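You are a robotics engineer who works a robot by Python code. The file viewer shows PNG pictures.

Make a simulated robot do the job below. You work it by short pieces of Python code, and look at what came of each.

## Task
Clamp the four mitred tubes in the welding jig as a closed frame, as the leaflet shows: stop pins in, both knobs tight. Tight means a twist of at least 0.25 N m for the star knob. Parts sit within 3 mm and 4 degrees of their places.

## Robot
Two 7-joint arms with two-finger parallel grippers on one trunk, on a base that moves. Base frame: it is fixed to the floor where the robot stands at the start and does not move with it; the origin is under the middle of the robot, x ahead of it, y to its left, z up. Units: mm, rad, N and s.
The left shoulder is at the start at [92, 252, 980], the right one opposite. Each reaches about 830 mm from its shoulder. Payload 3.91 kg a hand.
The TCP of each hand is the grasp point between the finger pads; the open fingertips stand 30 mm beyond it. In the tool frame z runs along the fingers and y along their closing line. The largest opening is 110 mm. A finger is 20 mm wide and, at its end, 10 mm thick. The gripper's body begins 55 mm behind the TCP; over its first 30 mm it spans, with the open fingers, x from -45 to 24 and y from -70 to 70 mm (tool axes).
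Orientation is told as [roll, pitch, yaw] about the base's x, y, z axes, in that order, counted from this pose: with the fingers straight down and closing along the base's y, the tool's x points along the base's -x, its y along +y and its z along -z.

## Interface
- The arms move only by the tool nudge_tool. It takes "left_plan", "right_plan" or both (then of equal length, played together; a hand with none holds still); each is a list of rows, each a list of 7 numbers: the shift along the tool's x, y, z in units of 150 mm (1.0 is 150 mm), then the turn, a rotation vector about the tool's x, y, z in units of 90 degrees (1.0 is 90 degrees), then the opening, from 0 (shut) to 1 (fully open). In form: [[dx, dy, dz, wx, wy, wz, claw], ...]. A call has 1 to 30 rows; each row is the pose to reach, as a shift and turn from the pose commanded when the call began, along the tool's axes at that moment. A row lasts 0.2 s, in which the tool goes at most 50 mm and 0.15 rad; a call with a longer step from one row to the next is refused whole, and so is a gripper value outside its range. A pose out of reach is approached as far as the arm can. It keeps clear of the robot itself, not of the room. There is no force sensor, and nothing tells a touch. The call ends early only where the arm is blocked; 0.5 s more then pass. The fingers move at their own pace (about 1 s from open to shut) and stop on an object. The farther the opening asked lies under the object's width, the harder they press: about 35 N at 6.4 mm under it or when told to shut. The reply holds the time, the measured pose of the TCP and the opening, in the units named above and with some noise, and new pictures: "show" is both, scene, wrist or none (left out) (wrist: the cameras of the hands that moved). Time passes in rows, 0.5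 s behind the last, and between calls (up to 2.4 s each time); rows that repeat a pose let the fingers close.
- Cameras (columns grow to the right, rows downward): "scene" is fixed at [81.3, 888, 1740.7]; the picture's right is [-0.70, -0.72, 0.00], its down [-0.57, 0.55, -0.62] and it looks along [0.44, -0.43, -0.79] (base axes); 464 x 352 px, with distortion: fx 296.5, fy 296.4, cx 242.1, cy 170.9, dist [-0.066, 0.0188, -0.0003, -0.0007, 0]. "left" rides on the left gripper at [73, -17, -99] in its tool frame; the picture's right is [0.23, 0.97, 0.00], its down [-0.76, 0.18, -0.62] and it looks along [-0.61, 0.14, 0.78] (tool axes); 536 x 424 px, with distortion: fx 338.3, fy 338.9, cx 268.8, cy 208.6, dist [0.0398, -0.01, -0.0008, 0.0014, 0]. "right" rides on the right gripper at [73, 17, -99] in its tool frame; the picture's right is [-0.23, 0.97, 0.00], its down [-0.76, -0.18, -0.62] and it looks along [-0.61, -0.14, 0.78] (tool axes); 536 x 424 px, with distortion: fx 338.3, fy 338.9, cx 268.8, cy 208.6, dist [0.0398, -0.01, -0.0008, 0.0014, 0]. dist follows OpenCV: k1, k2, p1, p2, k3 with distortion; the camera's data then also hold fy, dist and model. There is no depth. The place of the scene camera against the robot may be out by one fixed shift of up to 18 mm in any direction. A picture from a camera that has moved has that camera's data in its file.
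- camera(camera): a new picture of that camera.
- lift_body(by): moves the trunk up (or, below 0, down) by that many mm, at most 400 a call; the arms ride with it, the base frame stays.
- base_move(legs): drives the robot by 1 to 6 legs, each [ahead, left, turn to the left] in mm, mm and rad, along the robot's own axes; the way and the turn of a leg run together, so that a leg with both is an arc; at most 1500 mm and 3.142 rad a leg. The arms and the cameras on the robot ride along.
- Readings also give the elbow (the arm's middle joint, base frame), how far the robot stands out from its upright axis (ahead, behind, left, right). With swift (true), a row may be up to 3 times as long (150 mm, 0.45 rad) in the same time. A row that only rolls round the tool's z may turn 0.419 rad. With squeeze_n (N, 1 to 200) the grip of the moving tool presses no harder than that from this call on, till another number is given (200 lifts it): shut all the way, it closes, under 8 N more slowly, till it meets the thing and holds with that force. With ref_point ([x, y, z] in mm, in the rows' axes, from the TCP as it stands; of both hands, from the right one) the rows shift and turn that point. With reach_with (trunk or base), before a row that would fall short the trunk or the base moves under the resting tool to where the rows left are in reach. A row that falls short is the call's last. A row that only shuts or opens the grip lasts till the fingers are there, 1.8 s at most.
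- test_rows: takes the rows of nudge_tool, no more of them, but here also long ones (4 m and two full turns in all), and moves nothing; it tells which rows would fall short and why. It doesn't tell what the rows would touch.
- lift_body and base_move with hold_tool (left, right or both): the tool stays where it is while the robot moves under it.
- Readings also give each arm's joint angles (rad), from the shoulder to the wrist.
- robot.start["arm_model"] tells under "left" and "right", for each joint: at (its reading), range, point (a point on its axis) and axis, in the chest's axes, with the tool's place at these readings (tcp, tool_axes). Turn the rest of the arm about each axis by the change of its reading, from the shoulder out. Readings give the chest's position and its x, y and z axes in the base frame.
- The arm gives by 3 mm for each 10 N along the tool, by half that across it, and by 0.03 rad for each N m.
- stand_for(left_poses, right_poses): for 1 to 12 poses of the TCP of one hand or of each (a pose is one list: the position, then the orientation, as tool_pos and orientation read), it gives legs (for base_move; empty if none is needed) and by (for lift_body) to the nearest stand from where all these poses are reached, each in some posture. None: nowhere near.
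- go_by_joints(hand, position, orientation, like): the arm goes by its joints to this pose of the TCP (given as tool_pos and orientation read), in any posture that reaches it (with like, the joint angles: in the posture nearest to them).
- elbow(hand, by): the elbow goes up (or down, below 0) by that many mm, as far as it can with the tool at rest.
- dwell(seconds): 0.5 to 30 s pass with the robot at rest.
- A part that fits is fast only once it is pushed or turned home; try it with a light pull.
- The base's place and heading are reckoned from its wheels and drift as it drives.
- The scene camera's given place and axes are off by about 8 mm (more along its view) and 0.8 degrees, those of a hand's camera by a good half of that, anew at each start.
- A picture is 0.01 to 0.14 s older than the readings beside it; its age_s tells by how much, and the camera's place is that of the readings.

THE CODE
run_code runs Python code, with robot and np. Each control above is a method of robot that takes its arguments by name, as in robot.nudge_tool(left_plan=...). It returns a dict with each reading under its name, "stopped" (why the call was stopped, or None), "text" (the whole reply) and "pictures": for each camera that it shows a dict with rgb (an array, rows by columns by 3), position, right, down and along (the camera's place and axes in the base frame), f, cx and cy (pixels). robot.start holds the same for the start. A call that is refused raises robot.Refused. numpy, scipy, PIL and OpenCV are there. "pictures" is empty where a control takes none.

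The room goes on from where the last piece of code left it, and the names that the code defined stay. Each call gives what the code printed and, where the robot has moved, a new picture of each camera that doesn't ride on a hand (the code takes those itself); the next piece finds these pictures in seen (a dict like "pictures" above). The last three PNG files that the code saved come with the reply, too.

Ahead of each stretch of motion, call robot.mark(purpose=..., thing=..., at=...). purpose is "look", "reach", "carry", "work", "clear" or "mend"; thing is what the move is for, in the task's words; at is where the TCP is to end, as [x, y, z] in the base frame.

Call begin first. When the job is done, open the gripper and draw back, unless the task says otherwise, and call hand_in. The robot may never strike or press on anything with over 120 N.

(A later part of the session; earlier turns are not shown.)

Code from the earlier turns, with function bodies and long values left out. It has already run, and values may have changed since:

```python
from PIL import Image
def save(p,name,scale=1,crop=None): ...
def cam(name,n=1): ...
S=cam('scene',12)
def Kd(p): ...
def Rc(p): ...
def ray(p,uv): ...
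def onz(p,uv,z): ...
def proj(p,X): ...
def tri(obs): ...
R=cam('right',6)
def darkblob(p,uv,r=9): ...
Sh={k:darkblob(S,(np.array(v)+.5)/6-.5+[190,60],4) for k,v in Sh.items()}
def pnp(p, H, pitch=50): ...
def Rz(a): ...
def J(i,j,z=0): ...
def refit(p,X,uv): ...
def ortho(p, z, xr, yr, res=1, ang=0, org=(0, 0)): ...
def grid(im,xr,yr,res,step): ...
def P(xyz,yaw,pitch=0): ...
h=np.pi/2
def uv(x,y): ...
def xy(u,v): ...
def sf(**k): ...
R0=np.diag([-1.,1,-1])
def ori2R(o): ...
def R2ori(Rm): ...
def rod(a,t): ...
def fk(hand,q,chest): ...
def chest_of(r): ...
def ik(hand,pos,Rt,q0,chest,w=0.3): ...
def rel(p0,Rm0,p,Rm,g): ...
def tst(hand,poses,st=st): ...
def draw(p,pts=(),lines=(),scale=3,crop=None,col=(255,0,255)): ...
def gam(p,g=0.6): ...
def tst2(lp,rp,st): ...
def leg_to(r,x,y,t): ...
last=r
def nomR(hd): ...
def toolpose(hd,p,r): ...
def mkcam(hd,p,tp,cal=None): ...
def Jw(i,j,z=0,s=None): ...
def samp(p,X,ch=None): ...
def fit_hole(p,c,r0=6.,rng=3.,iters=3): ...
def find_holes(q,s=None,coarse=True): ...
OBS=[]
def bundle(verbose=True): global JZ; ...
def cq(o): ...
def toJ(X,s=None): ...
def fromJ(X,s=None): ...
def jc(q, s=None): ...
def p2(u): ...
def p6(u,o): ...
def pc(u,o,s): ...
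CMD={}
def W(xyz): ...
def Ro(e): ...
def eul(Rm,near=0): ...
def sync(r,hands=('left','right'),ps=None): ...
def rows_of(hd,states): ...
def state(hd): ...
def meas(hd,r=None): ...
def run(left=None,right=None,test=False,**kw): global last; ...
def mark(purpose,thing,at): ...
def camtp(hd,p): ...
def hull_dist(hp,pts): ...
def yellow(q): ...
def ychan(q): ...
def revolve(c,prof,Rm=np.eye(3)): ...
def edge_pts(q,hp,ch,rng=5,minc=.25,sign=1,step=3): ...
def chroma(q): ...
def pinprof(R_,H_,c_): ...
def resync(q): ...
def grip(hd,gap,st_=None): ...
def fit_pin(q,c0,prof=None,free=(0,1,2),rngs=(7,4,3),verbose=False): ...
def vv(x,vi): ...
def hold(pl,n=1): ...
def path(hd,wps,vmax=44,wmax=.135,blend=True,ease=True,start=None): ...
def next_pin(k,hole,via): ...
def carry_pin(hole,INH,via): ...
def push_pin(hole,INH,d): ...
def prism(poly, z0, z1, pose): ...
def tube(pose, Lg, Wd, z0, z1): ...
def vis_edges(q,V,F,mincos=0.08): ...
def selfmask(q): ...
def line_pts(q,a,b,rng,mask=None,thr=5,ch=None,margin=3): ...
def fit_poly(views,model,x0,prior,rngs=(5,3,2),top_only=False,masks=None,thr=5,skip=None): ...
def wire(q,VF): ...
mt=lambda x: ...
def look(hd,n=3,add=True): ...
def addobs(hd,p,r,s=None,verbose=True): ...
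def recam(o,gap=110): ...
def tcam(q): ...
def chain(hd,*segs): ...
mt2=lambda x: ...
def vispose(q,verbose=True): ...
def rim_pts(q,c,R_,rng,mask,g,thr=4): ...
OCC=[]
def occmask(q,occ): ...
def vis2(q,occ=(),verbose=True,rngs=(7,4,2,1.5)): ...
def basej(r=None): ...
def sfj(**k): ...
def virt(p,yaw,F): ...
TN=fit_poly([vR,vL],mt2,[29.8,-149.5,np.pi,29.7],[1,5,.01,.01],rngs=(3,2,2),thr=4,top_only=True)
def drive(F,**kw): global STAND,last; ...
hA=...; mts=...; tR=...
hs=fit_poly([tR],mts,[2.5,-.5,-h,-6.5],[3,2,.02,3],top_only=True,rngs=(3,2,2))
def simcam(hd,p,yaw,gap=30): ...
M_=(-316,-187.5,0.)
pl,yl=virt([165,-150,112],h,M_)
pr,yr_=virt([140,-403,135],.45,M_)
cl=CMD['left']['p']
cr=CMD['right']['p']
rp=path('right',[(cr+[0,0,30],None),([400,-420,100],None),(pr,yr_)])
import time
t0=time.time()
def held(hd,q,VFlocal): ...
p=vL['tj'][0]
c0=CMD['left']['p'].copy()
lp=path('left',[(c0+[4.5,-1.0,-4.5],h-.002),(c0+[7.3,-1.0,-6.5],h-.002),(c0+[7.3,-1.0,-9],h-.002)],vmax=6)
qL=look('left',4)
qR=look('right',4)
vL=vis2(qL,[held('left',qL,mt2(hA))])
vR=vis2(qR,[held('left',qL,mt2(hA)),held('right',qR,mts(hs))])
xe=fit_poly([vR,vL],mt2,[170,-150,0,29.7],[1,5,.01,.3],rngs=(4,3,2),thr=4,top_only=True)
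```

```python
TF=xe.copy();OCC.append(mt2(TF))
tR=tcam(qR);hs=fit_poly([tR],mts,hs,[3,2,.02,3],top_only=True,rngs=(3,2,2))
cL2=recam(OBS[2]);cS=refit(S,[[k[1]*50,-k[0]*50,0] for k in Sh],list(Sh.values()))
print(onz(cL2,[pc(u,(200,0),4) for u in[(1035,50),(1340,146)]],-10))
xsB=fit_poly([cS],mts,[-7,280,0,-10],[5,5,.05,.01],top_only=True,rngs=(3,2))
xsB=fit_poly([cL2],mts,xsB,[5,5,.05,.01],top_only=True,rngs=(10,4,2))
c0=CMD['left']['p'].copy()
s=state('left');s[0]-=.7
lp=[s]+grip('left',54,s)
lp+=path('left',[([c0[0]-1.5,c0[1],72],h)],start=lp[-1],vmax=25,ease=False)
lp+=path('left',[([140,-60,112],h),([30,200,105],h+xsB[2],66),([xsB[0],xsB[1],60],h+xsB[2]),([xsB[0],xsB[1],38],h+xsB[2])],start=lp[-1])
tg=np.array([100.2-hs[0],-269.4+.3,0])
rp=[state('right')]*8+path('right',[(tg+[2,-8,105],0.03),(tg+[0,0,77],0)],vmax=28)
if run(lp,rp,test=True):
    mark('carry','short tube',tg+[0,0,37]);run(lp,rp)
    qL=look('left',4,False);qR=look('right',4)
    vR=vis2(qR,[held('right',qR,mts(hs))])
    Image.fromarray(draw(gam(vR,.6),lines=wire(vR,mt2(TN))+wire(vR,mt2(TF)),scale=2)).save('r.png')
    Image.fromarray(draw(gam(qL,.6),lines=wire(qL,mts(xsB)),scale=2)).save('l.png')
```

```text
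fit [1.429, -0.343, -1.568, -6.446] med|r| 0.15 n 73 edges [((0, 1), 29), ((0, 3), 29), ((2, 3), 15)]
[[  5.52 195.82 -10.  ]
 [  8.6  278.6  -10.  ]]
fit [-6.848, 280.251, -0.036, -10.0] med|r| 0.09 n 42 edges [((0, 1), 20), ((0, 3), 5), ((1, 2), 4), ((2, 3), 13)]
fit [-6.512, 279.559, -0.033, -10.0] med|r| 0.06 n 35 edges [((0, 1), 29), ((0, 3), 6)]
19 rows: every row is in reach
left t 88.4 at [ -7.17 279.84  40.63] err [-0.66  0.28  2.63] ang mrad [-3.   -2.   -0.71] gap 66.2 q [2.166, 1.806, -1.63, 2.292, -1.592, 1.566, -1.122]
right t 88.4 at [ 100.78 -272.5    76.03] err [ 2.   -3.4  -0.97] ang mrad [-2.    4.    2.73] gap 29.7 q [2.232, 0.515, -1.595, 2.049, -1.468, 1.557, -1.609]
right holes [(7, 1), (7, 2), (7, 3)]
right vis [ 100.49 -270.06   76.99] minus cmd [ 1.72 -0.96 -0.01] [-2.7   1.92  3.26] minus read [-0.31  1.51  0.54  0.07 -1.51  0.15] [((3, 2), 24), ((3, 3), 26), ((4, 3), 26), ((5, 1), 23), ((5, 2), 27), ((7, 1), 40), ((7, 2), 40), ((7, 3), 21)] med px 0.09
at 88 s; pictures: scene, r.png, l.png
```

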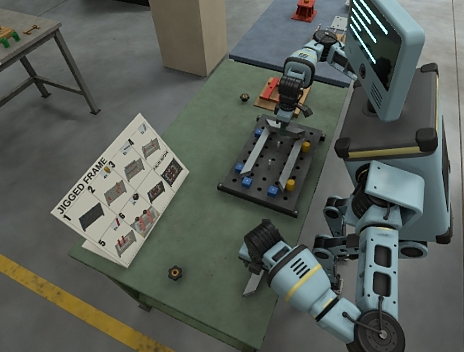

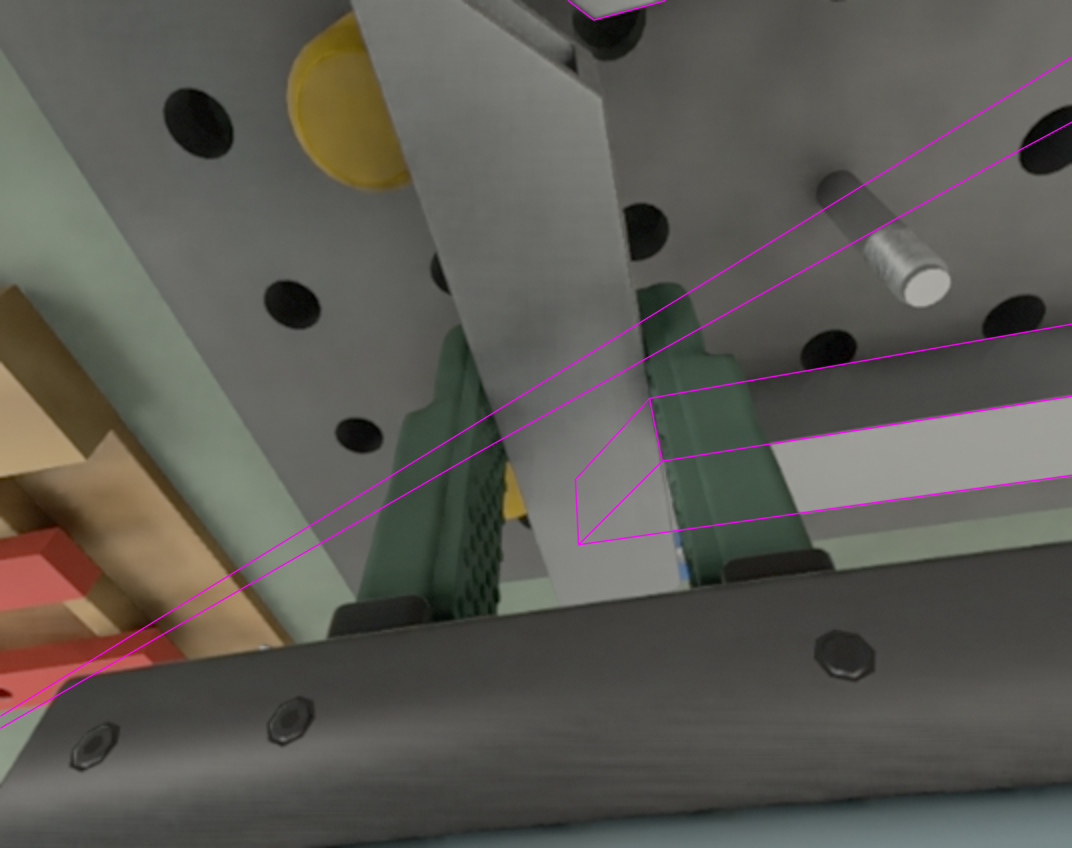

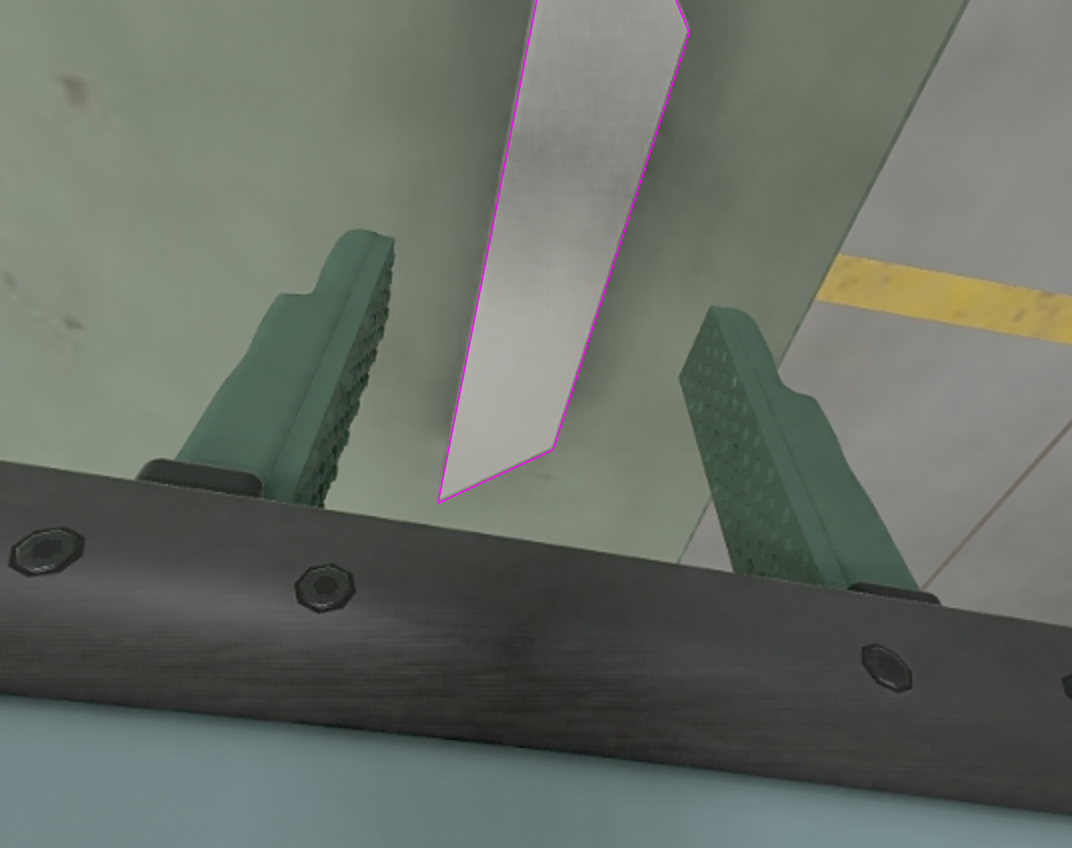

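```python
xsB=fit_poly([qL],mts,xsB,[5,5,.05,1],top_only=True,rngs=(5,3,2))
mtl=lambda x:tube(x[:3],x[4],x[5],x[3]-29.7,x[3])
fit_poly([qL],mtl,[*xsB[:3],-10,167.3,29.5],[5,5,.05,.01,3,1],top_only=True,rngs=(3,2))
offL=qL['tj'][0]-CMD['left']['p'];print(offL)
lp=path('left',[([xsB[0]-offL[0],xsB[1]-offL[1],-6.5],h+xsB[2])],vmax=16)
c0=CMD['right']['p'].copy()
rp=path('right',[(c0+[-1.7,1.0,-2],-.005),(c0+[-1.7,1.0,-8],-.005)],vmax=5)
mark('carry','short tube',tg+[0,0,37])
run(lp,rp)
if abs(meas('left')[0][2]+5)<3: run(grip('left',20))
qL=look('left',4,False);qR=look('right',4)
vR=vis2(qR,[held('right',qR,mts(hs))])
V,_=held('right',vR,mts(hs));print(V[4:])
tL=tcam(qL);hsB=fit_poly([tL],mts,[0,0,-h,-5.5],[3,2,.02,3],top_only=True);print(qL['tj'][0])
Image.fromarray(draw(gam(vR,.6),lines=wire(vR,mt2(TF))+wire(vR,(V,_)),scale=2)).save('r.png')
Image.fromarray(draw(gam(tL,.6),lines=wire(tL,mts(hsB)),scale=2)).save('l.png')
```

```text
fit [-6.597, 280.627, -0.034, -12.4] med|r| 0.09 n 134 edges [((0, 1), 49), ((1, 2), 25), ((2, 3), 60)]
fit [-6.356, 278.777, -0.034, -10.0, 166.186, 29.018] med|r| 0.09 n 136 edges [((0, 1), 47), ((0, 3), 5), ((1, 2), 24), ((2, 3), 60)]
[-0.01 -0.26  1.38]
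left t 89.9 at [ -6.94 281.37  -6.07] err [-0.35  0.49  0.43] ang mrad [-1.   -2.   -0.37] gap 66.2 q [2.162, 1.792, -1.801, 2.269, -1.702, 1.435, -1.119]
right t 89.9 at [  99.3  -268.6    68.33] err [ 2.23 -0.5  -0.67] ang mrad [-3.    2.   -3.27] gap 29.7 q [2.208, 0.508, -1.609, 2.053, -1.496, 1.543, -1.59]
left t 90.7 at [ -6.71 281.16  -5.67] err [-0.12  0.28  0.83] ang mrad [-1.   -2.   -0.37] gap 29.7 q [2.162, 1.791, -1.799, 2.269, -1.702, 1.435, -1.119]
right holes [(7, 1), (7, 2), (7, 3)]
right vis [  98.67 -268.21   68.05] minus cmd [ 1.6  -0.11 -0.95] [-2.29  1.98 -1.11] minus read [-0.66 -0.04  0.09  1.3  -1.11  1.15] [((3, 2), 20), ((3, 3), 26), ((4, 1), 8), ((4, 3), 26), ((5, 1), 11), ((5, 2), 16), ((6, 2), 15), ((7, 1), 40), ((7, 2), 40), ((7, 3), 21)] med px 0.11
[[  16.33 -283.1    32.1 ]
 [ 183.62 -283.7    31.77]
 [ 154.23 -254.09   31.76]
 [  45.93 -253.71   31.98]]
fit [-0.948, 0.195, -1.571, -5.912] med|r| 0.1 n 55 edges [((0, 1), 11), ((0, 3), 15), ((2, 3), 29)]
[ -6.56 281.32  -6.53]
at 91 s; pictures: scene, r.png, l.png
```

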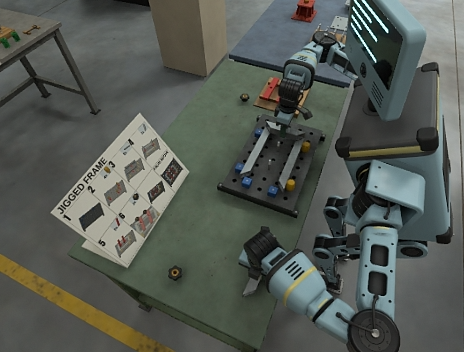

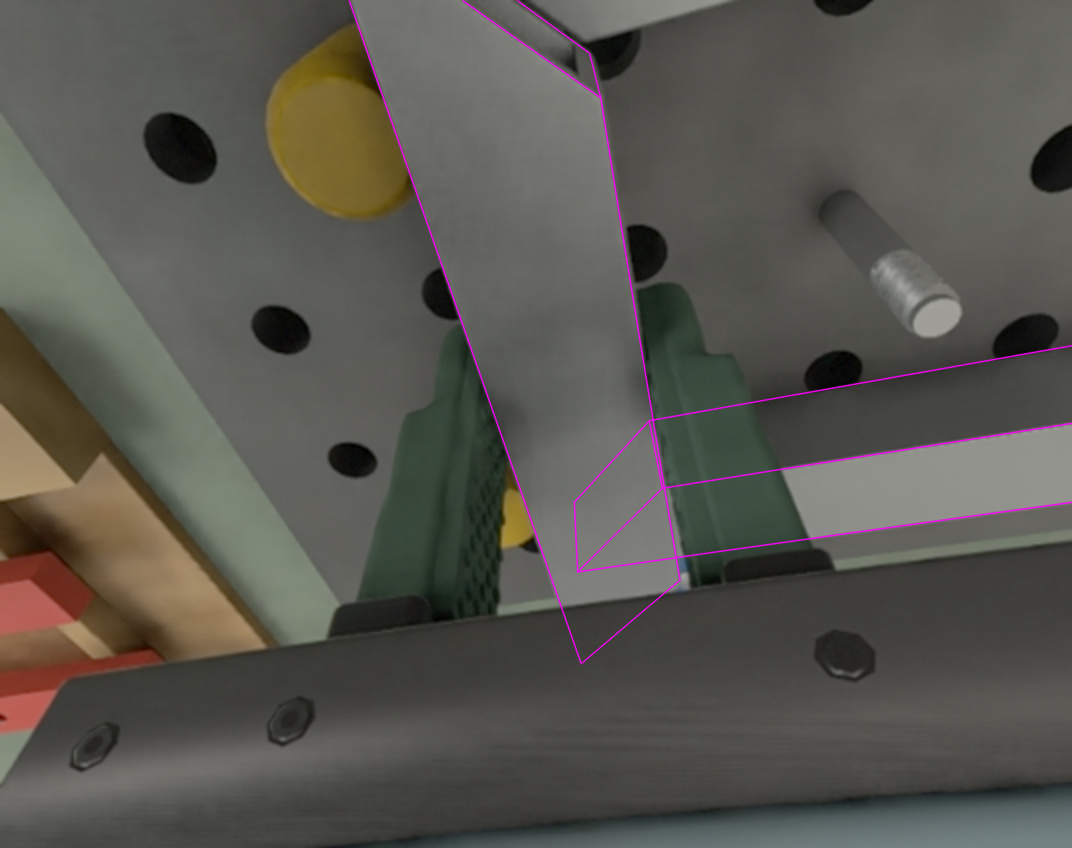

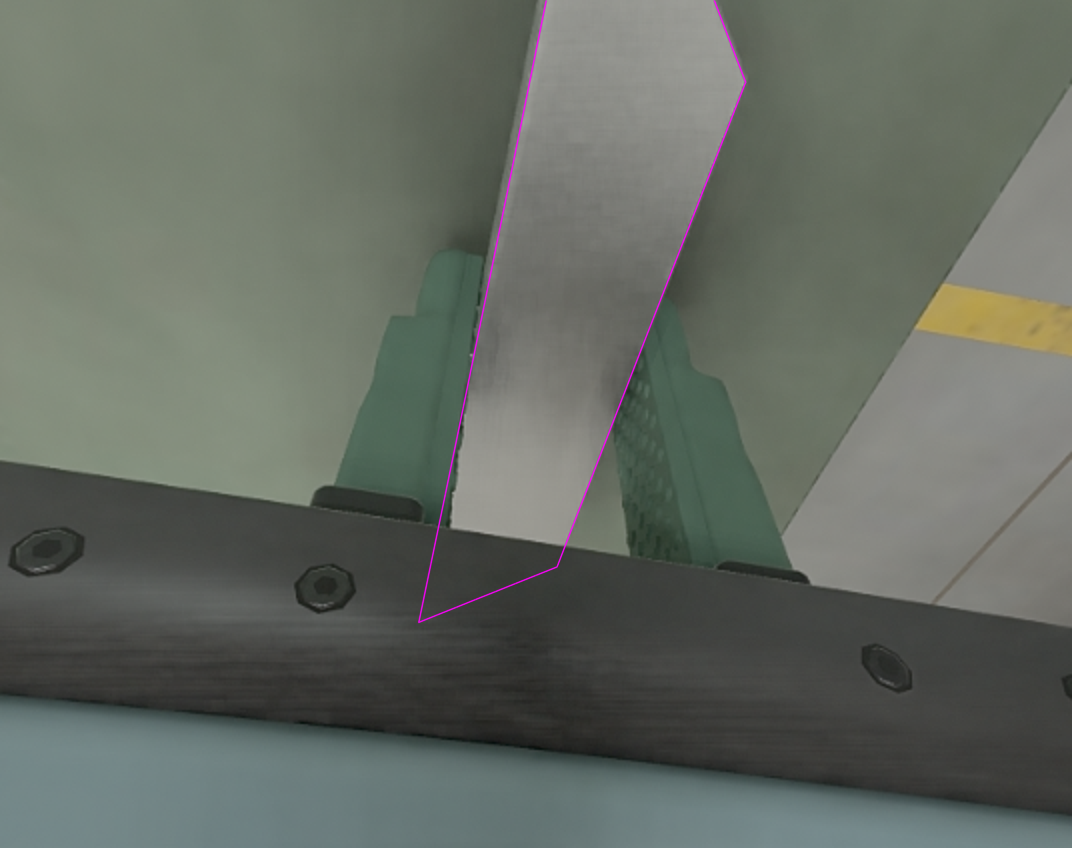

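```python
c0=CMD['right']['p'].copy();z0=meas('right')[0][2]
rp=path('right',[(c0+[.1,-.9,-1],-.003),(c0+[.1,-.9,-9],-.003)],vmax=5)
run(right=rp)
dz=meas('right')[0][2]-z0;print(dz)
if dz<-7:
    run(right=path('right',[(c0+[.1,-.9,-33.5],-.003)],vmax=9))
qR=look('right',4)
vR=vis2(qR,[held('right',qR,mts(hs))])
V,_=held('right',vR,mts(hs));print(V[4:])
save(gam(vR,.6),'r.png',2)
```

```text
right t 92.1 at [  99.24 -269.99   64.33] err [ 2.07 -0.99  4.33] ang mrad [ 7.   10.   -1.27] gap 29.8 q [2.194, 0.52, -1.609, 2.059, -1.501, 1.532, -1.599]
-4.100000000000023
right holes [(7, 1), (7, 2), (7, 3)]
right vis [  97.85 -269.59   63.38] minus cmd [ 0.68 -0.59  3.38] [ 7.91 10.33 -1.23] minus read [-0.71 -0.23 -0.01  0.31 -0.48  0.59] [((3, 2), 16), ((3, 3), 20), ((4, 1), 12), ((4, 3), 26), ((5, 1), 11), ((5, 2), 13), ((6, 2), 14), ((7, 1), 40), ((7, 2), 40), ((7, 3), 19)] med px 0.11
[[  15.23 -284.26   27.96]
 [ 182.52 -284.54   26.24]
 [ 153.08 -255.     26.77]
 [  44.78 -254.81   27.89]]
at 92 s; pictures: scene, r.png
```

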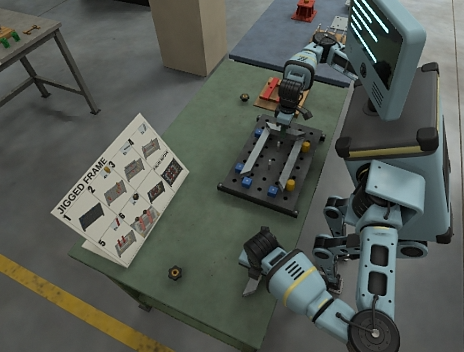

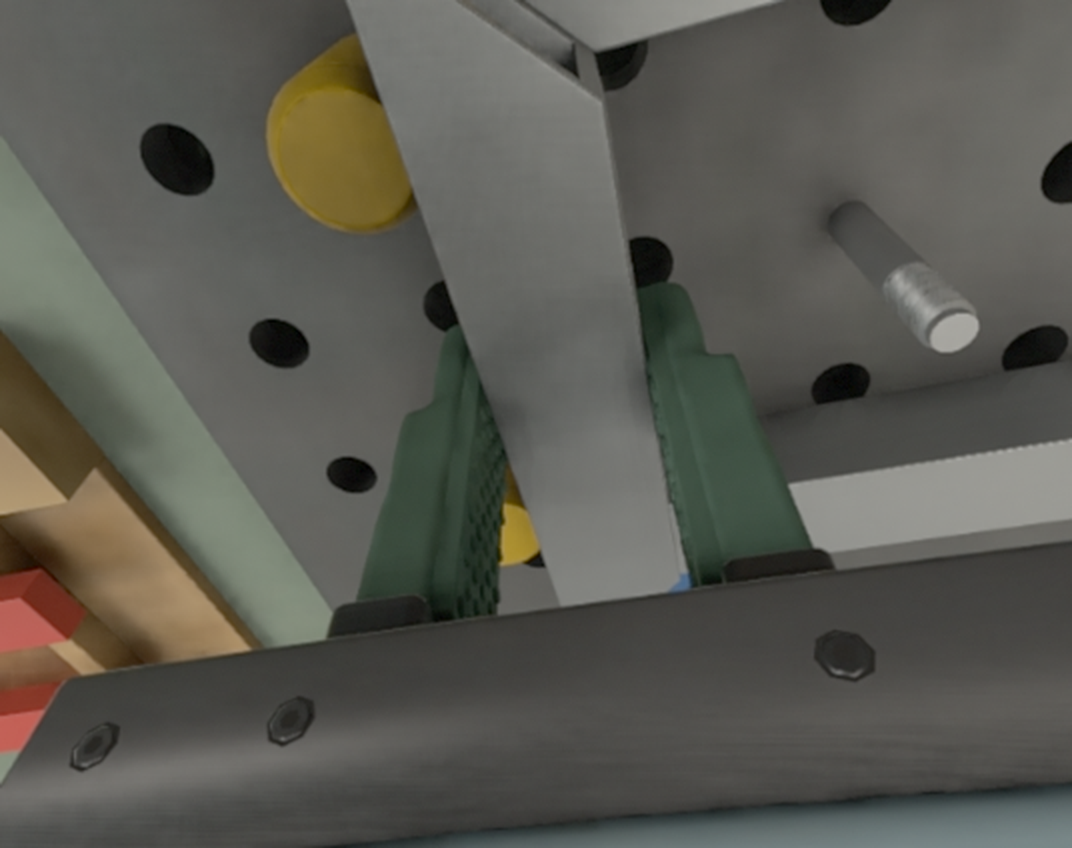

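```python
tR=tcam(qR)
save(gam(vR,.6),'r.png',10,(210,0,350,70))
Image.fromarray(draw(gam(vR,.6),lines=[l for l in wire(vR,mt2(TN)) if abs(l[0][1]-l[1][1])<40]+[[[44.7,-254.3,29.7],[44.7,-200,29.7]]],scale=10,crop=(210,0,350,70))).save('r1.png')
print(fit_poly([vR],mt2,TN,[1,5,.005,.01],rngs=(4,3,2),thr=4,top_only=True))
```

```text
fit [29.175, -149.513, 3.145, 29.701] med|r| 0.08 n 22 edges [((1, 2), 15), ((2, 3), 7)]
[  29.18 -149.51    3.15   29.7 ]
at 92 s; pictures: r.png, r1.png
```

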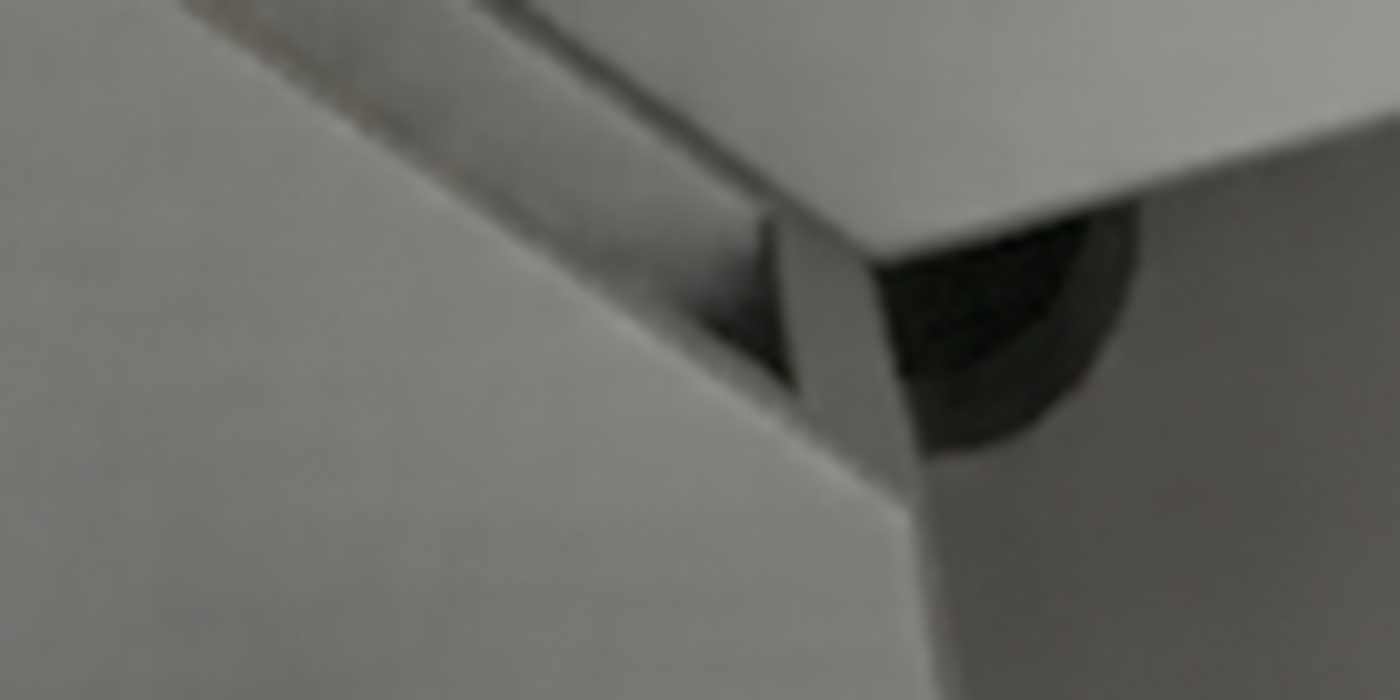

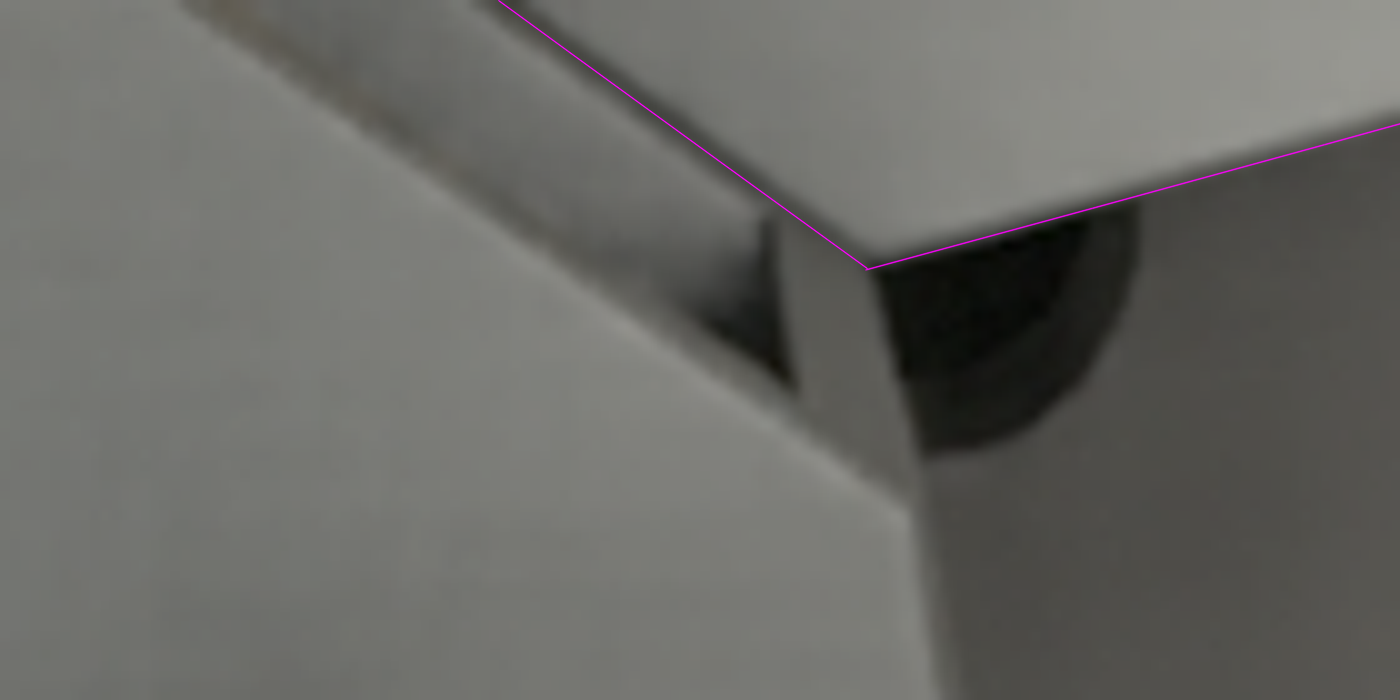

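```python
c0=CMD['right']['p'].copy();z0=meas('right')[0][2]
mark('work','short tube',tg+[0,0,37])
rp=path('right',[(c0+[.6,0,3.5],-.003),(c0+[1.8,-.2,3.0],-.003),(c0+[1.8,-.2,-3.5],-.003)],vmax=3.5)
run(right=rp)
dz=meas('right')[0][2]-z0;print(dz)
if dz<-6:
    run(right=path('right',[(c0+[1.6,-.2,-24.5],-.003)],vmax=9))
qR=look('right',4)
vR=vis2(qR,[held('right',qR,mts(hs))])
V,_=held('right',vR,mts(hs));print(V[4:])
save(gam(vR,.6),'r.png',2)
```

```text
right t 93.5 at [  99.02 -271.53   57.63] err [ 0.05 -2.33  1.13] ang mrad [-2.    1.    1.73] gap 29.7 q [2.185, 0.517, -1.621, 2.058, -1.525, 1.529, -1.599]
-6.699999999999925
right t 94.9 at [  98.51 -270.43   39.03] err [-0.26 -1.23  3.53] ang mrad [  1.   -12.     6.73] gap 29.8 q [2.154, 0.515, -1.646, 2.066, -1.583, 1.504, -1.592]
right holes [(7, 1), (7, 2), (7, 3)]
right vis [  99.18 -269.7    38.02] minus cmd [ 0.4  -0.5   2.52] [  0.88 -13.49   8.05] minus read [ 0.77  0.75 -0.25  0.68 -1.52  1.39] [((4, 1), 14), ((4, 3), 25), ((5, 1), 13), ((6, 2), 14), ((7, 1), 40), ((7, 2), 40), ((7, 3), 21)] med px 0.11
[[  17.57 -285.39    0.75]
 [ 184.85 -284.12    3.01]
 [ 155.12 -254.84    2.64]
 [  46.84 -255.66    1.18]]
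at 95 s; pictures: scene, r.png
```

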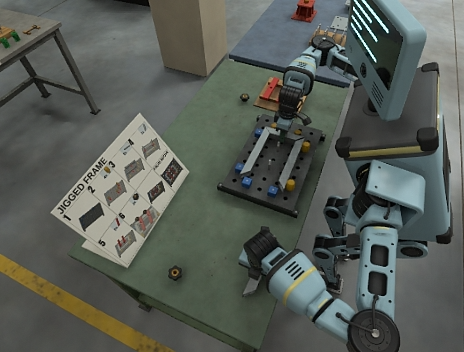

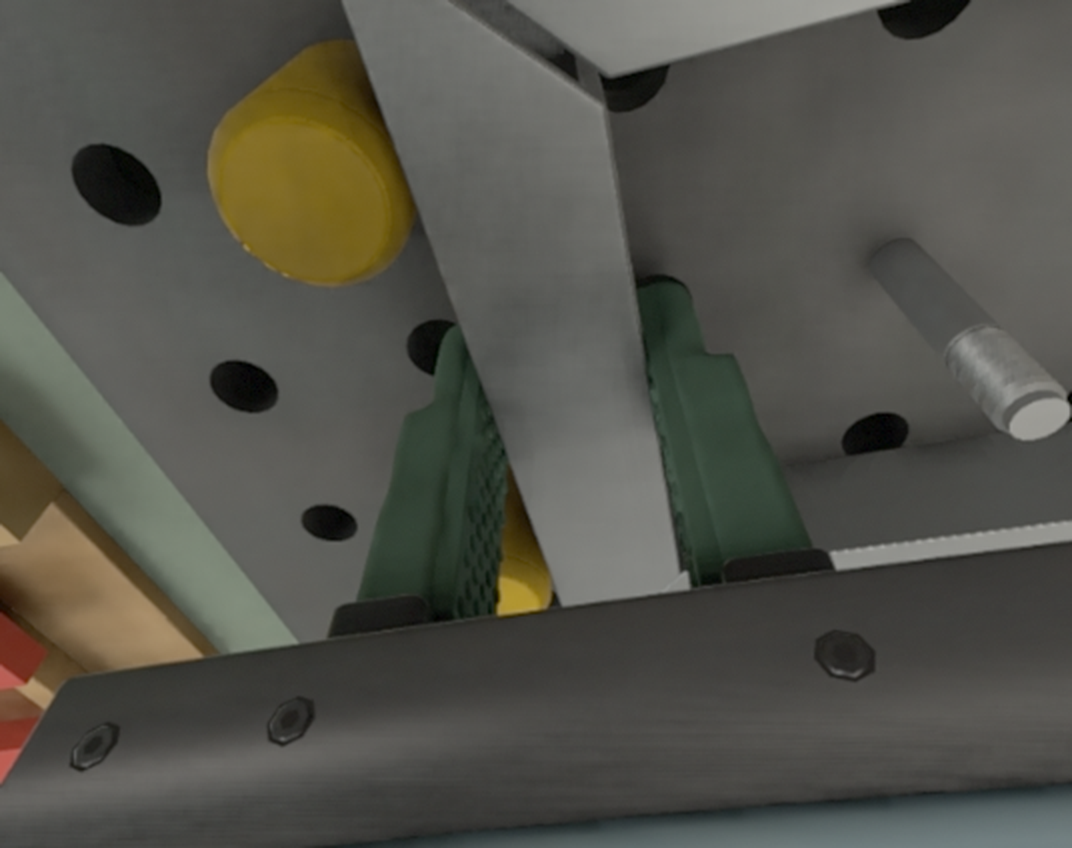

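```python
c0=CMD['right']['p'].copy()
s=state('right');s[2]-=2.5
rp=[s,s]+grip('right',54,s)
mark('work','short tube',[c0[0],c0[1],36]);run(right=rp)
rp=path('right',[([c0[0],c0[1],72],0),([80,-285,128],0,66)],vmax=28)
cl=CMD['left']['p'];tgL=np.array([100+hsB[0],-28.6,0])
lp=chain('left',([(cl+[0,0,30],None),([25,200,85],2.0),([90,15,100],2.95),(tgL+[0,0,88],np.pi)],{}),([(tgL+[0,0,72],np.pi)],dict(vmax=12)))
if run(lp,rp,test=True):
    mark('carry','short tube',tgL+[0,0,35.5]);run(lp,rp)
    qR=look('right',4);qL=look('left',4)
    SR=np.array([100.5,-269.7,-h,29.7])
    vR=vis2(qR,[mts(SR)]);vL=vis2(qL,[held('left',qL,mts(hsB))])
    V,_=held('left',vL,mts(hsB));print(V[4:])
    save(gam(vR,.6),'r.png',2);save(gam(vL,.6),'l.png',2)
```

```text
right t 95.8 at [ 100.78 -272.5    32.33] err [ 2.   -3.3  -0.67] ang mrad [ 1.   -3.   -5.27] gap 54.0 q [2.143, 0.517, -1.651, 2.059, -1.583, 1.499, -1.588]
20 rows: every row is in reach
left t 100.2 at [ 98.06 -29.12  73.33] err [-0.99 -0.52  1.33] ang mrad [ 1.   -2.   -5.68] gap 29.7 q [2.281, 0.742, -1.663, 2.157, -1.463, 1.522, 1.401]
right t 100.2 at [  79.46 -285.31  126.83] err [-0.54 -0.31 -1.17] ang mrad [ 2.   -3.    0.73] gap 66.1 q [2.313, 0.571, -1.51, 2.121, -1.347, 1.623, -1.578]
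right holes [(3, 2), (6, 2), (6, 4), (7, 1), (7, 2), (7, 4)]
left holes [(0, 2), (3, 2)]
right vis [  79.49 -285.47  127.61] minus cmd [-0.51 -0.47 -0.39] [ 1.74 -2.04  1.13] minus read [ 0.23  0.79  0.8   0.   -0.63  1.15] [((3, 2), 40), ((3, 3), 24), ((4, 1), 16), ((5, 1), 9), ((5, 2), 21), ((5, 3), 14), ((6, 2), 40), ((6, 4), 38), ((7, 1), 40), ((7, 2), 40), ((7, 3), 19), ((7, 4), 40)] med px 0.09
left vis [ 99.17 -28.54  72.42] minus cmd [0.12 0.06 0.42] [-5.37 -2.44 -4.1 ] minus read [ 0.08 -0.05  0.06  3.95  0.47 -0.3 ] [((0, 2), 36), ((2, 3), 23), ((3, 1), 26), ((3, 2), 40), ((3, 3), 8), ((4, 1), 26)] med px 0.2
[[183.75 -14.18  36.68]
 [ 16.45 -13.42  37.09]
 [ 45.82 -43.06  36.86]
 [154.11 -43.55  36.59]]
at 100 s; pictures: scene, r.png, l.png
```

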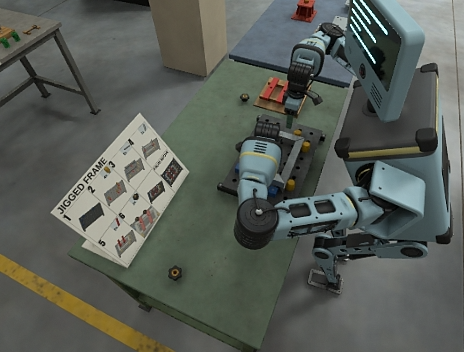

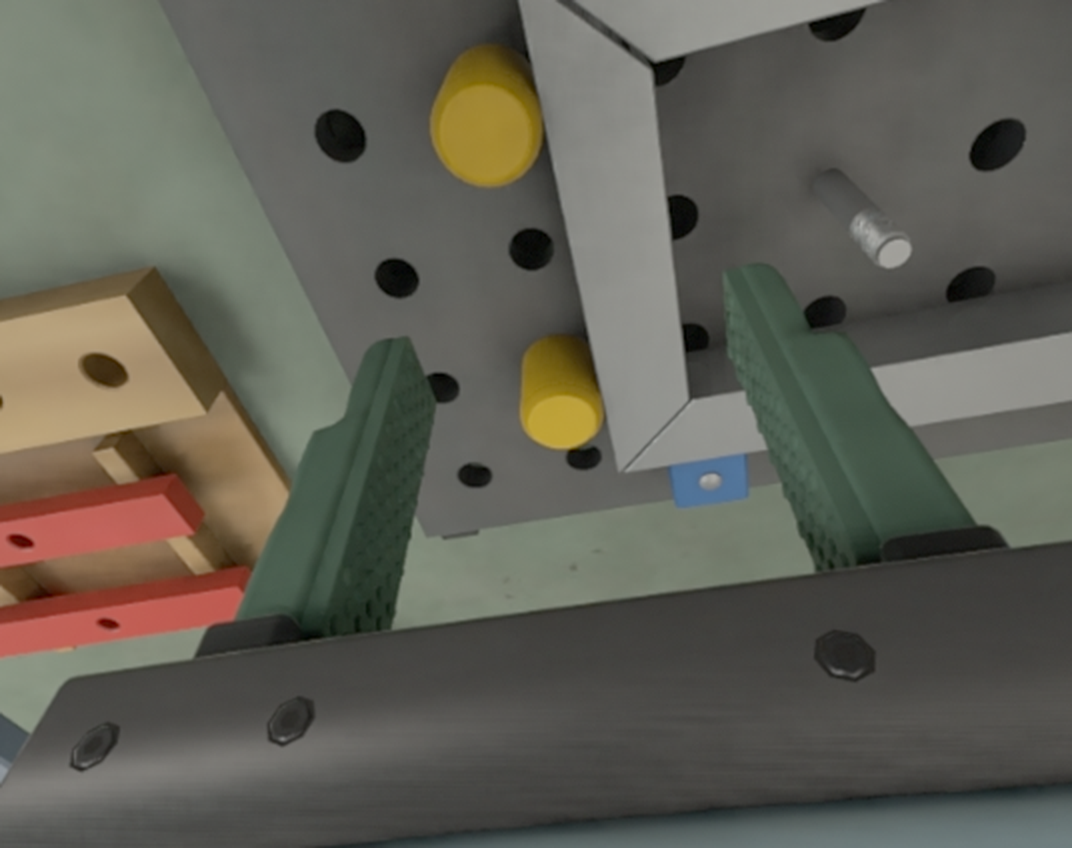

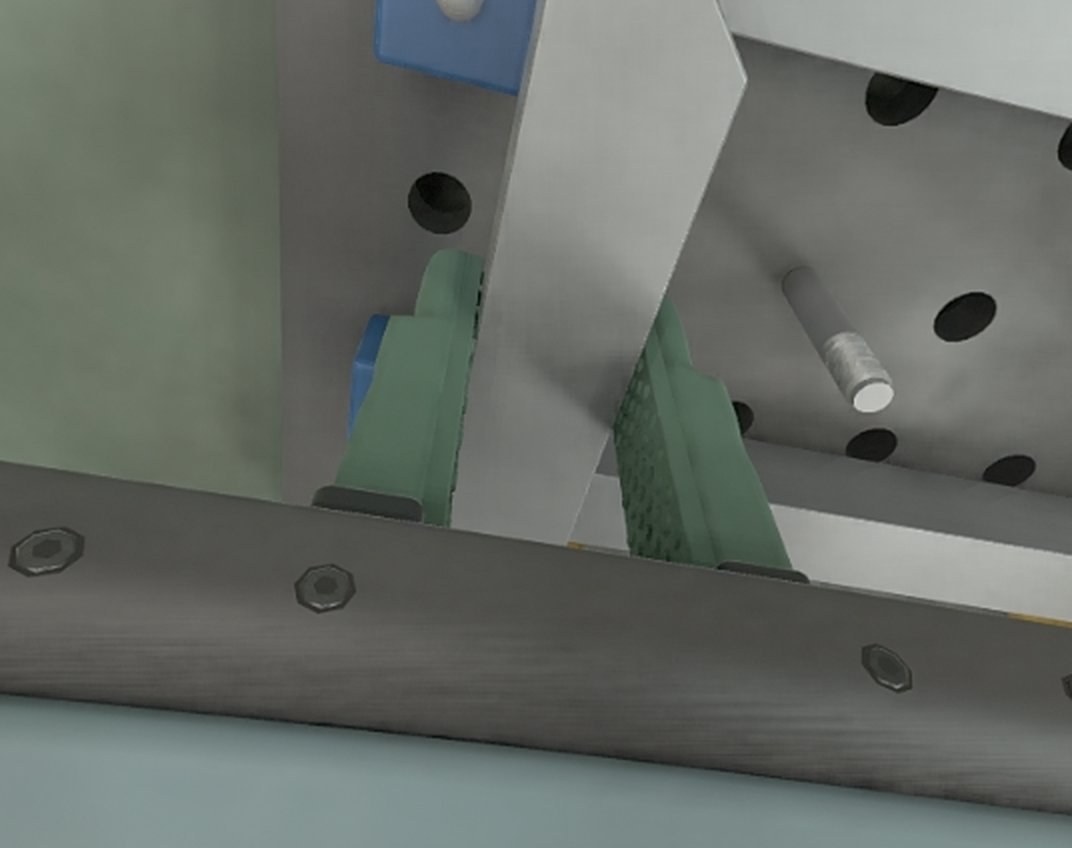

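```python
f=fit_poly([vR],mtl,[101,-270,-h,29.7,167.3,29.6],[3,3,.02,.01,3,1],rngs=(3,1.5,1.5),thr=4,top_only=True);SR=f[:4]
n2=fit_poly([vR],mt2,TN,[1,3,.005,.01],rngs=(2,1.5),thr=4,top_only=True)
f2=fit_poly([vR],mt2,TF,[1,3,.005,.01],rngs=(2,1.5),thr=4,top_only=True)
mb=lambda x:prism([(x[3]/2,-x[3]/2),(x[3]/2,x[3]/2),(-x[3]/2,x[3]/2),(-x[3]/2,-x[3]/2)],0,x[4],x[:3])
cL2=recam(OBS[2]);cL0=recam(OBS[0])
for c in([50,0],[150,0]):
    fit_poly([cL2,cL0] if c[0]==50 else [cL2,vL],mb,[*c,0,30,25],[2,2,.02,2,2],rngs=(2,1.5),thr=6)
fit_poly([vL],mt2,TF,[1,.01,.01,.01],rngs=(3,1.5),thr=4,top_only=True)
fit_poly([vL],mt2,TN,[1,.01,.01,.01],rngs=(3,1.5),thr=4,top_only=True)
tL=tcam(qL);hsB=fit_poly([tL],mts,hsB,[3,2,.02,3],top_only=True,rngs=(3,2))
Image.fromarray(draw(gam(vR,.6),lines=[l for l in wire(vR,mtl(f))],scale=5,crop=(220,0,400,260))).save('r.png')
Image.fromarray(draw(gam(vL,.6),lines=[[[155.2,-45.3,29.7],[185,-15.5,29.7]],[[155.2,-45.3,29.7],[155.2,-100,29.7]]],scale=8,crop=(300,0,440,80))).save('l.png')
```

```text
fit [101.615, -269.929, -1.57, 29.7, 169.641, 29.69] med|r| 0.11 n 157 edges [((0, 1), 57), ((0, 3), 22), ((1, 2), 18), ((2, 3), 60)]
fit [29.639, -149.79, 3.141, 29.701] med|r| 0.08 n 33 edges [((1, 2), 19), ((2, 3), 14)]
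fit [170.077, -149.152, 0.0, 29.61] med|r| 0.05 n 51 edges [((0, 1), 17), ((0, 3), 18), ((2, 3), 16)]
fit [49.898, -0.197, 0.002, 28.582, 25.234] med|r| 0.12 n 120 edges [((0, 1), 13), ((0, 3), 14), ((1, 2), 14), ((2, 3), 4), ((0, 1), 11), ((0, 3), 9), ((0, 4), 5), ((1, 2), 9), ((2, 3), 11), ((2, 6), 5), ((3, 7), 5), ((4, 7), 9), ((6, 7), 11)]
fit [150.413, -0.627, -0.003, 29.939, 24.778] med|r| 0.18 n 117 edges [((0, 1), 11), ((0, 3), 10), ((1, 2), 10), ((2, 3), 11), ((2, 6), 3), ((3, 7), 2), ((6, 7), 11), ((0, 3), 21), ((1, 2), 8), ((2, 3), 30)]
fit [170.307, -149.645, 0.0, 29.61] med|r| 0.06 n 20 edges [((2, 3), 20)]
fit [29.532, -149.93, 3.144, 29.701] med|r| 0.1 n 23 edges [((2, 3), 23)]
fit [-1.319, 0.216, -1.57, -5.248] med|r| 0.12 n 56 edges [((0, 1), 12), ((0, 3), 15), ((2, 3), 29)]
at 100 s; pictures: r.png, l.png
```

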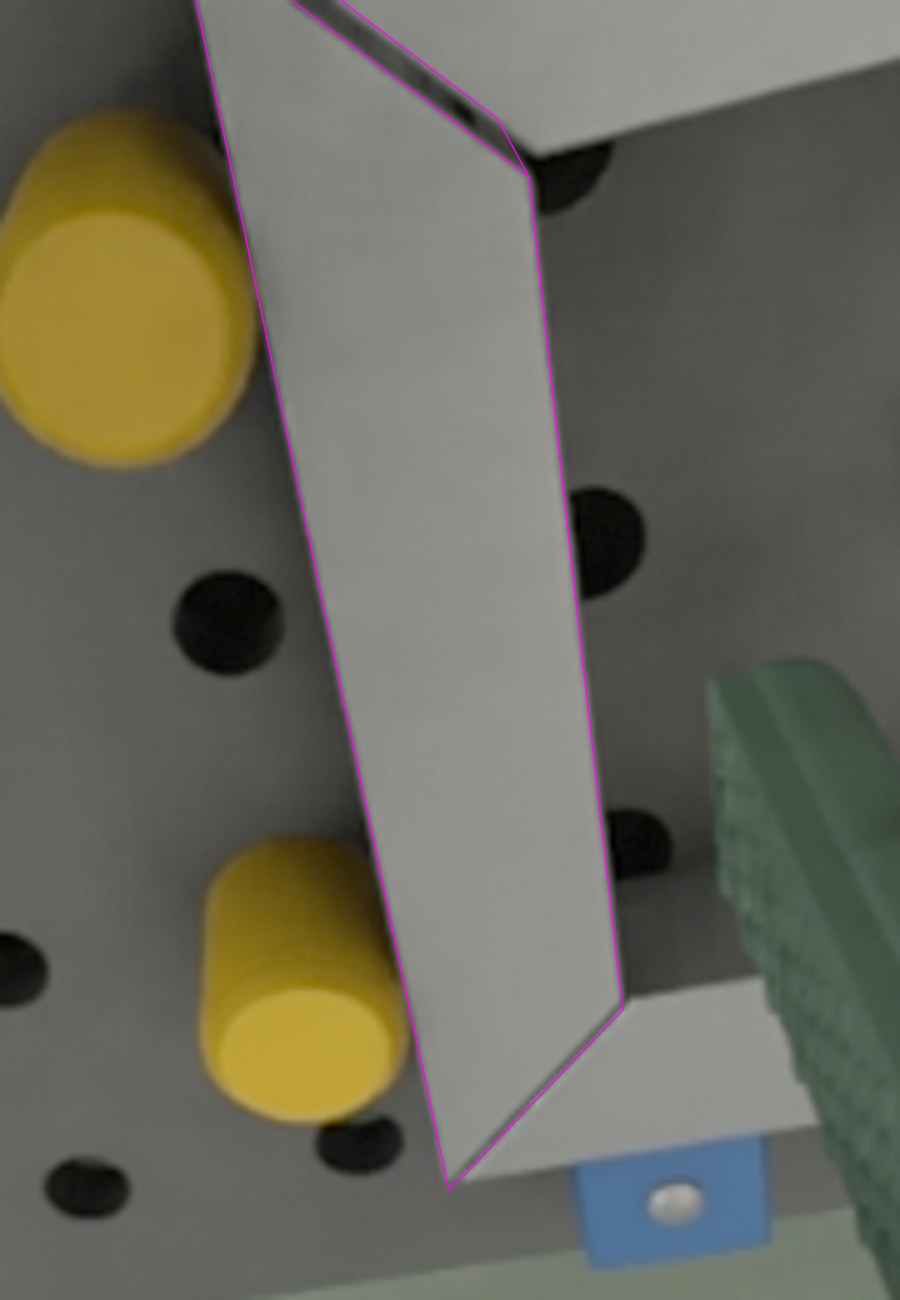

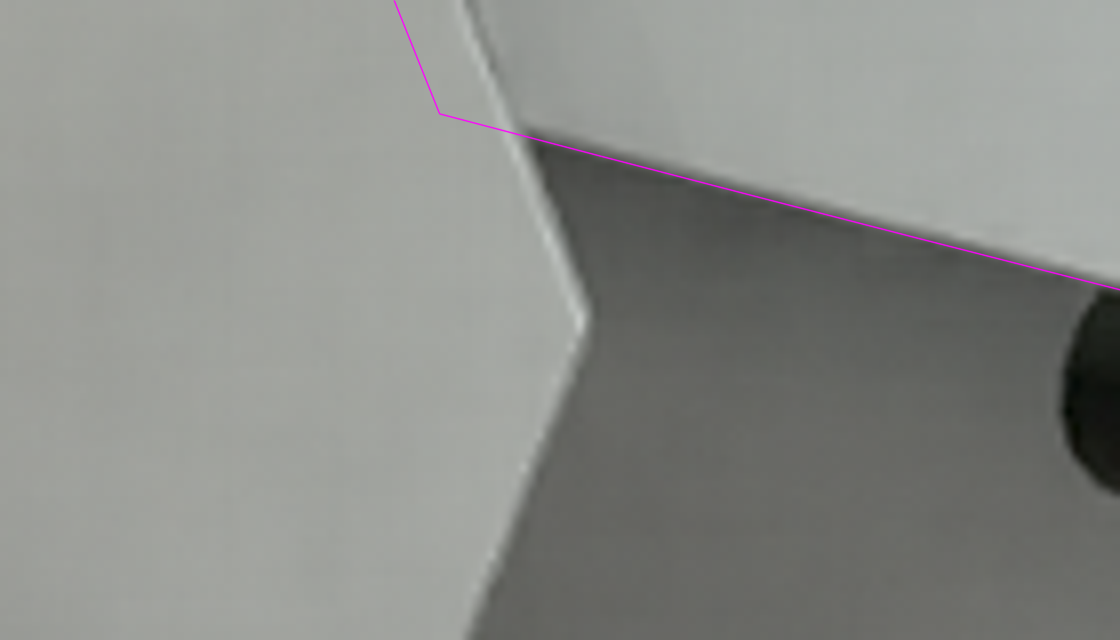

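```python
SR=np.array([101,-269.9,-h,29.7]);OCC.append(mts(SR))
c0=CMD['left']['p'].copy()
lp=path('left',[(c0+[-.4,0,-7],np.pi+.004),(c0+[-.4,-.3,-9.7],np.pi+.004)],vmax=5)
run(lp)
qL=look('left',4);vL=vis2(qL,[held('left',qL,mts(hsB))])
V,_=held('left',vL,mts(hsB));print(V[4:])
Image.fromarray(draw(gam(vL,.6),lines=[[[155.2,-45.3,29.7],[185,-15.5,29.7]],[[155.2,-45.3,29.7],[155.2,-100,29.7]]]+wire(vL,(V,_)),scale=5,crop=(160,0,440,160))).save('l.png')
```

```text
left t 101.4 at [ 98.4  -28.07  63.73] err [-0.25  0.83  1.43] ang mrad [-2.   -2.    2.32] gap 29.7 q [2.264, 0.744, -1.674, 2.159, -1.485, 1.51, 1.41]
left holes [(0, 2), (3, 2)]
left vis [ 99.27 -28.41  62.79] minus cmd [0.62 0.49 0.49] [-4.65 -3.84  1.45] minus read [ 0.98 -0.1  -0.01  2.13  2.21 -1.26] [((0, 2), 32), ((2, 3), 21), ((3, 1), 26), ((3, 2), 40), ((4, 1), 26)] med px 0.19
[[184.01 -13.19  27.58]
 [ 16.72 -14.22  28.22]
 [ 46.4  -43.54  27.97]
 [154.69 -42.87  27.56]]
at 101 s; pictures: scene, l.png
```

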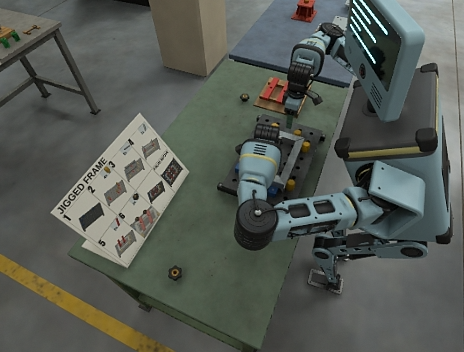

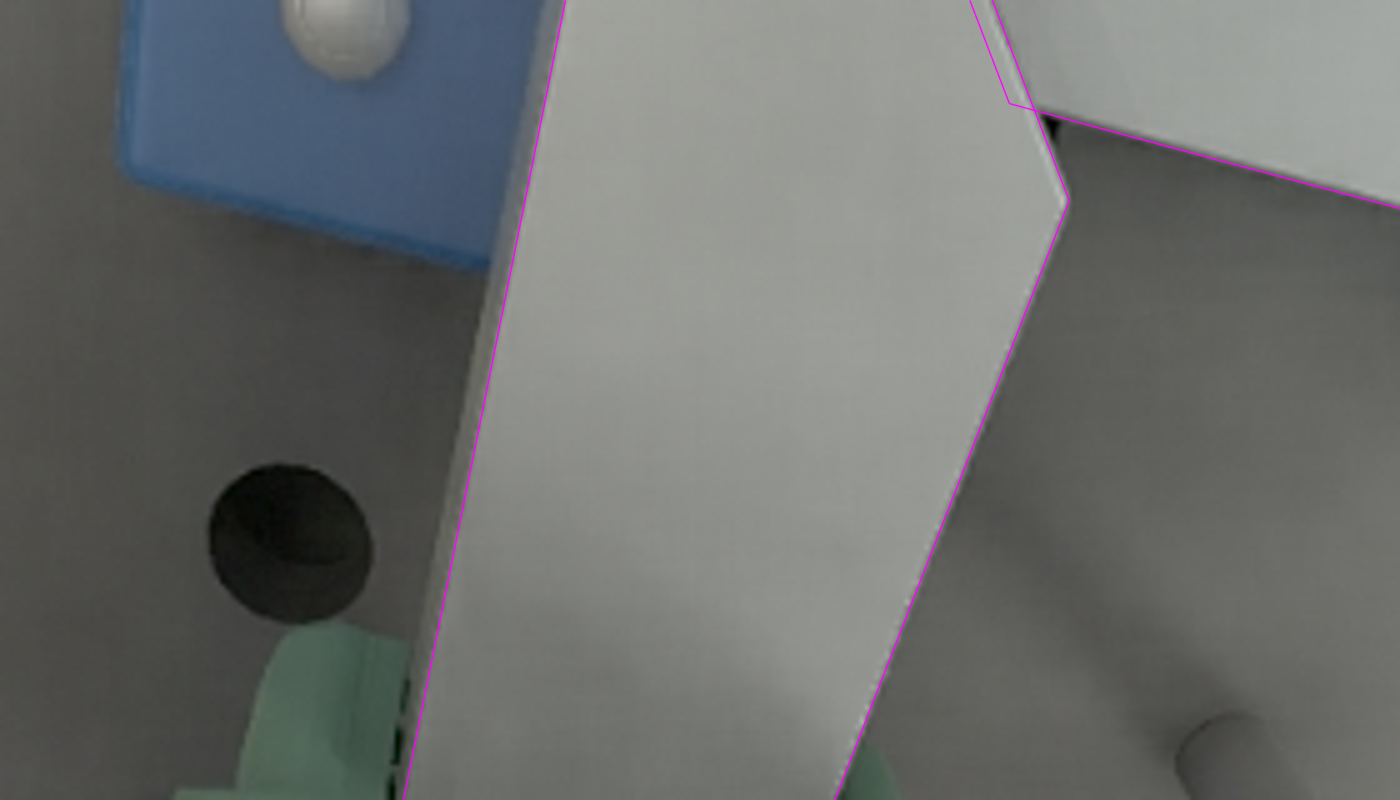

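```python
c0=CMD['left']['p'].copy();z0=meas('left')[0][2]
mark('work','short tube',[99,-30.6,35])
lp=path('left',[(c0+[-.4,-2.6,-.7],np.pi),(c0+[-.4,-2.6,-8],np.pi)],vmax=4,blend=False)
run(lp)
dz=meas('left')[0][2]-z0;print(dz)
if dz<-6.3:
    run(path('left',[(c0+[-.4,-2.4,-30],np.pi)],vmax=9))
qL=look('left',4);vL=vis2(qL,[held('left',qL,mts(hsB))])
V,_=held('left',vL,mts(hsB));print(V[4:])
save(gam(vL,.6),'l.png',2)
```

```text
left t 103.0 at [ 96.92 -32.77  56.93] err [-1.33 -1.27  2.63] ang mrad [-6.   -2.    0.32] gap 29.7 q [2.248, 0.73, -1.682, 2.155, -1.504, 1.503, 1.417]
-6.800000000000068
left t 104.2 at [ 98.15 -31.44  35.83] err [-0.11 -0.14  3.53] ang mrad [-3.   -1.    2.32] gap 29.7 q [2.217, 0.73, -1.716, 2.155, -1.553, 1.466, 1.417]
left holes []
left vis [ 98.82 -30.91  34.44] minus cmd [0.56 0.39 2.14] [-4.98 -3.54  1.69] minus read [ 0.75 -0.2  -0.07  2.12  1.68  0.32] [((0, 2), 15), ((2, 3), 21), ((3, 1), 9), ((3, 2), 33), ((4, 1), 9)] med px 0.19
[[183.63 -16.    -0.74]
 [ 16.33 -16.4   -0.14]
 [ 45.9  -45.83  -0.4 ]
 [154.2  -45.57  -0.78]]
at 104 s; pictures: scene, l.png
```

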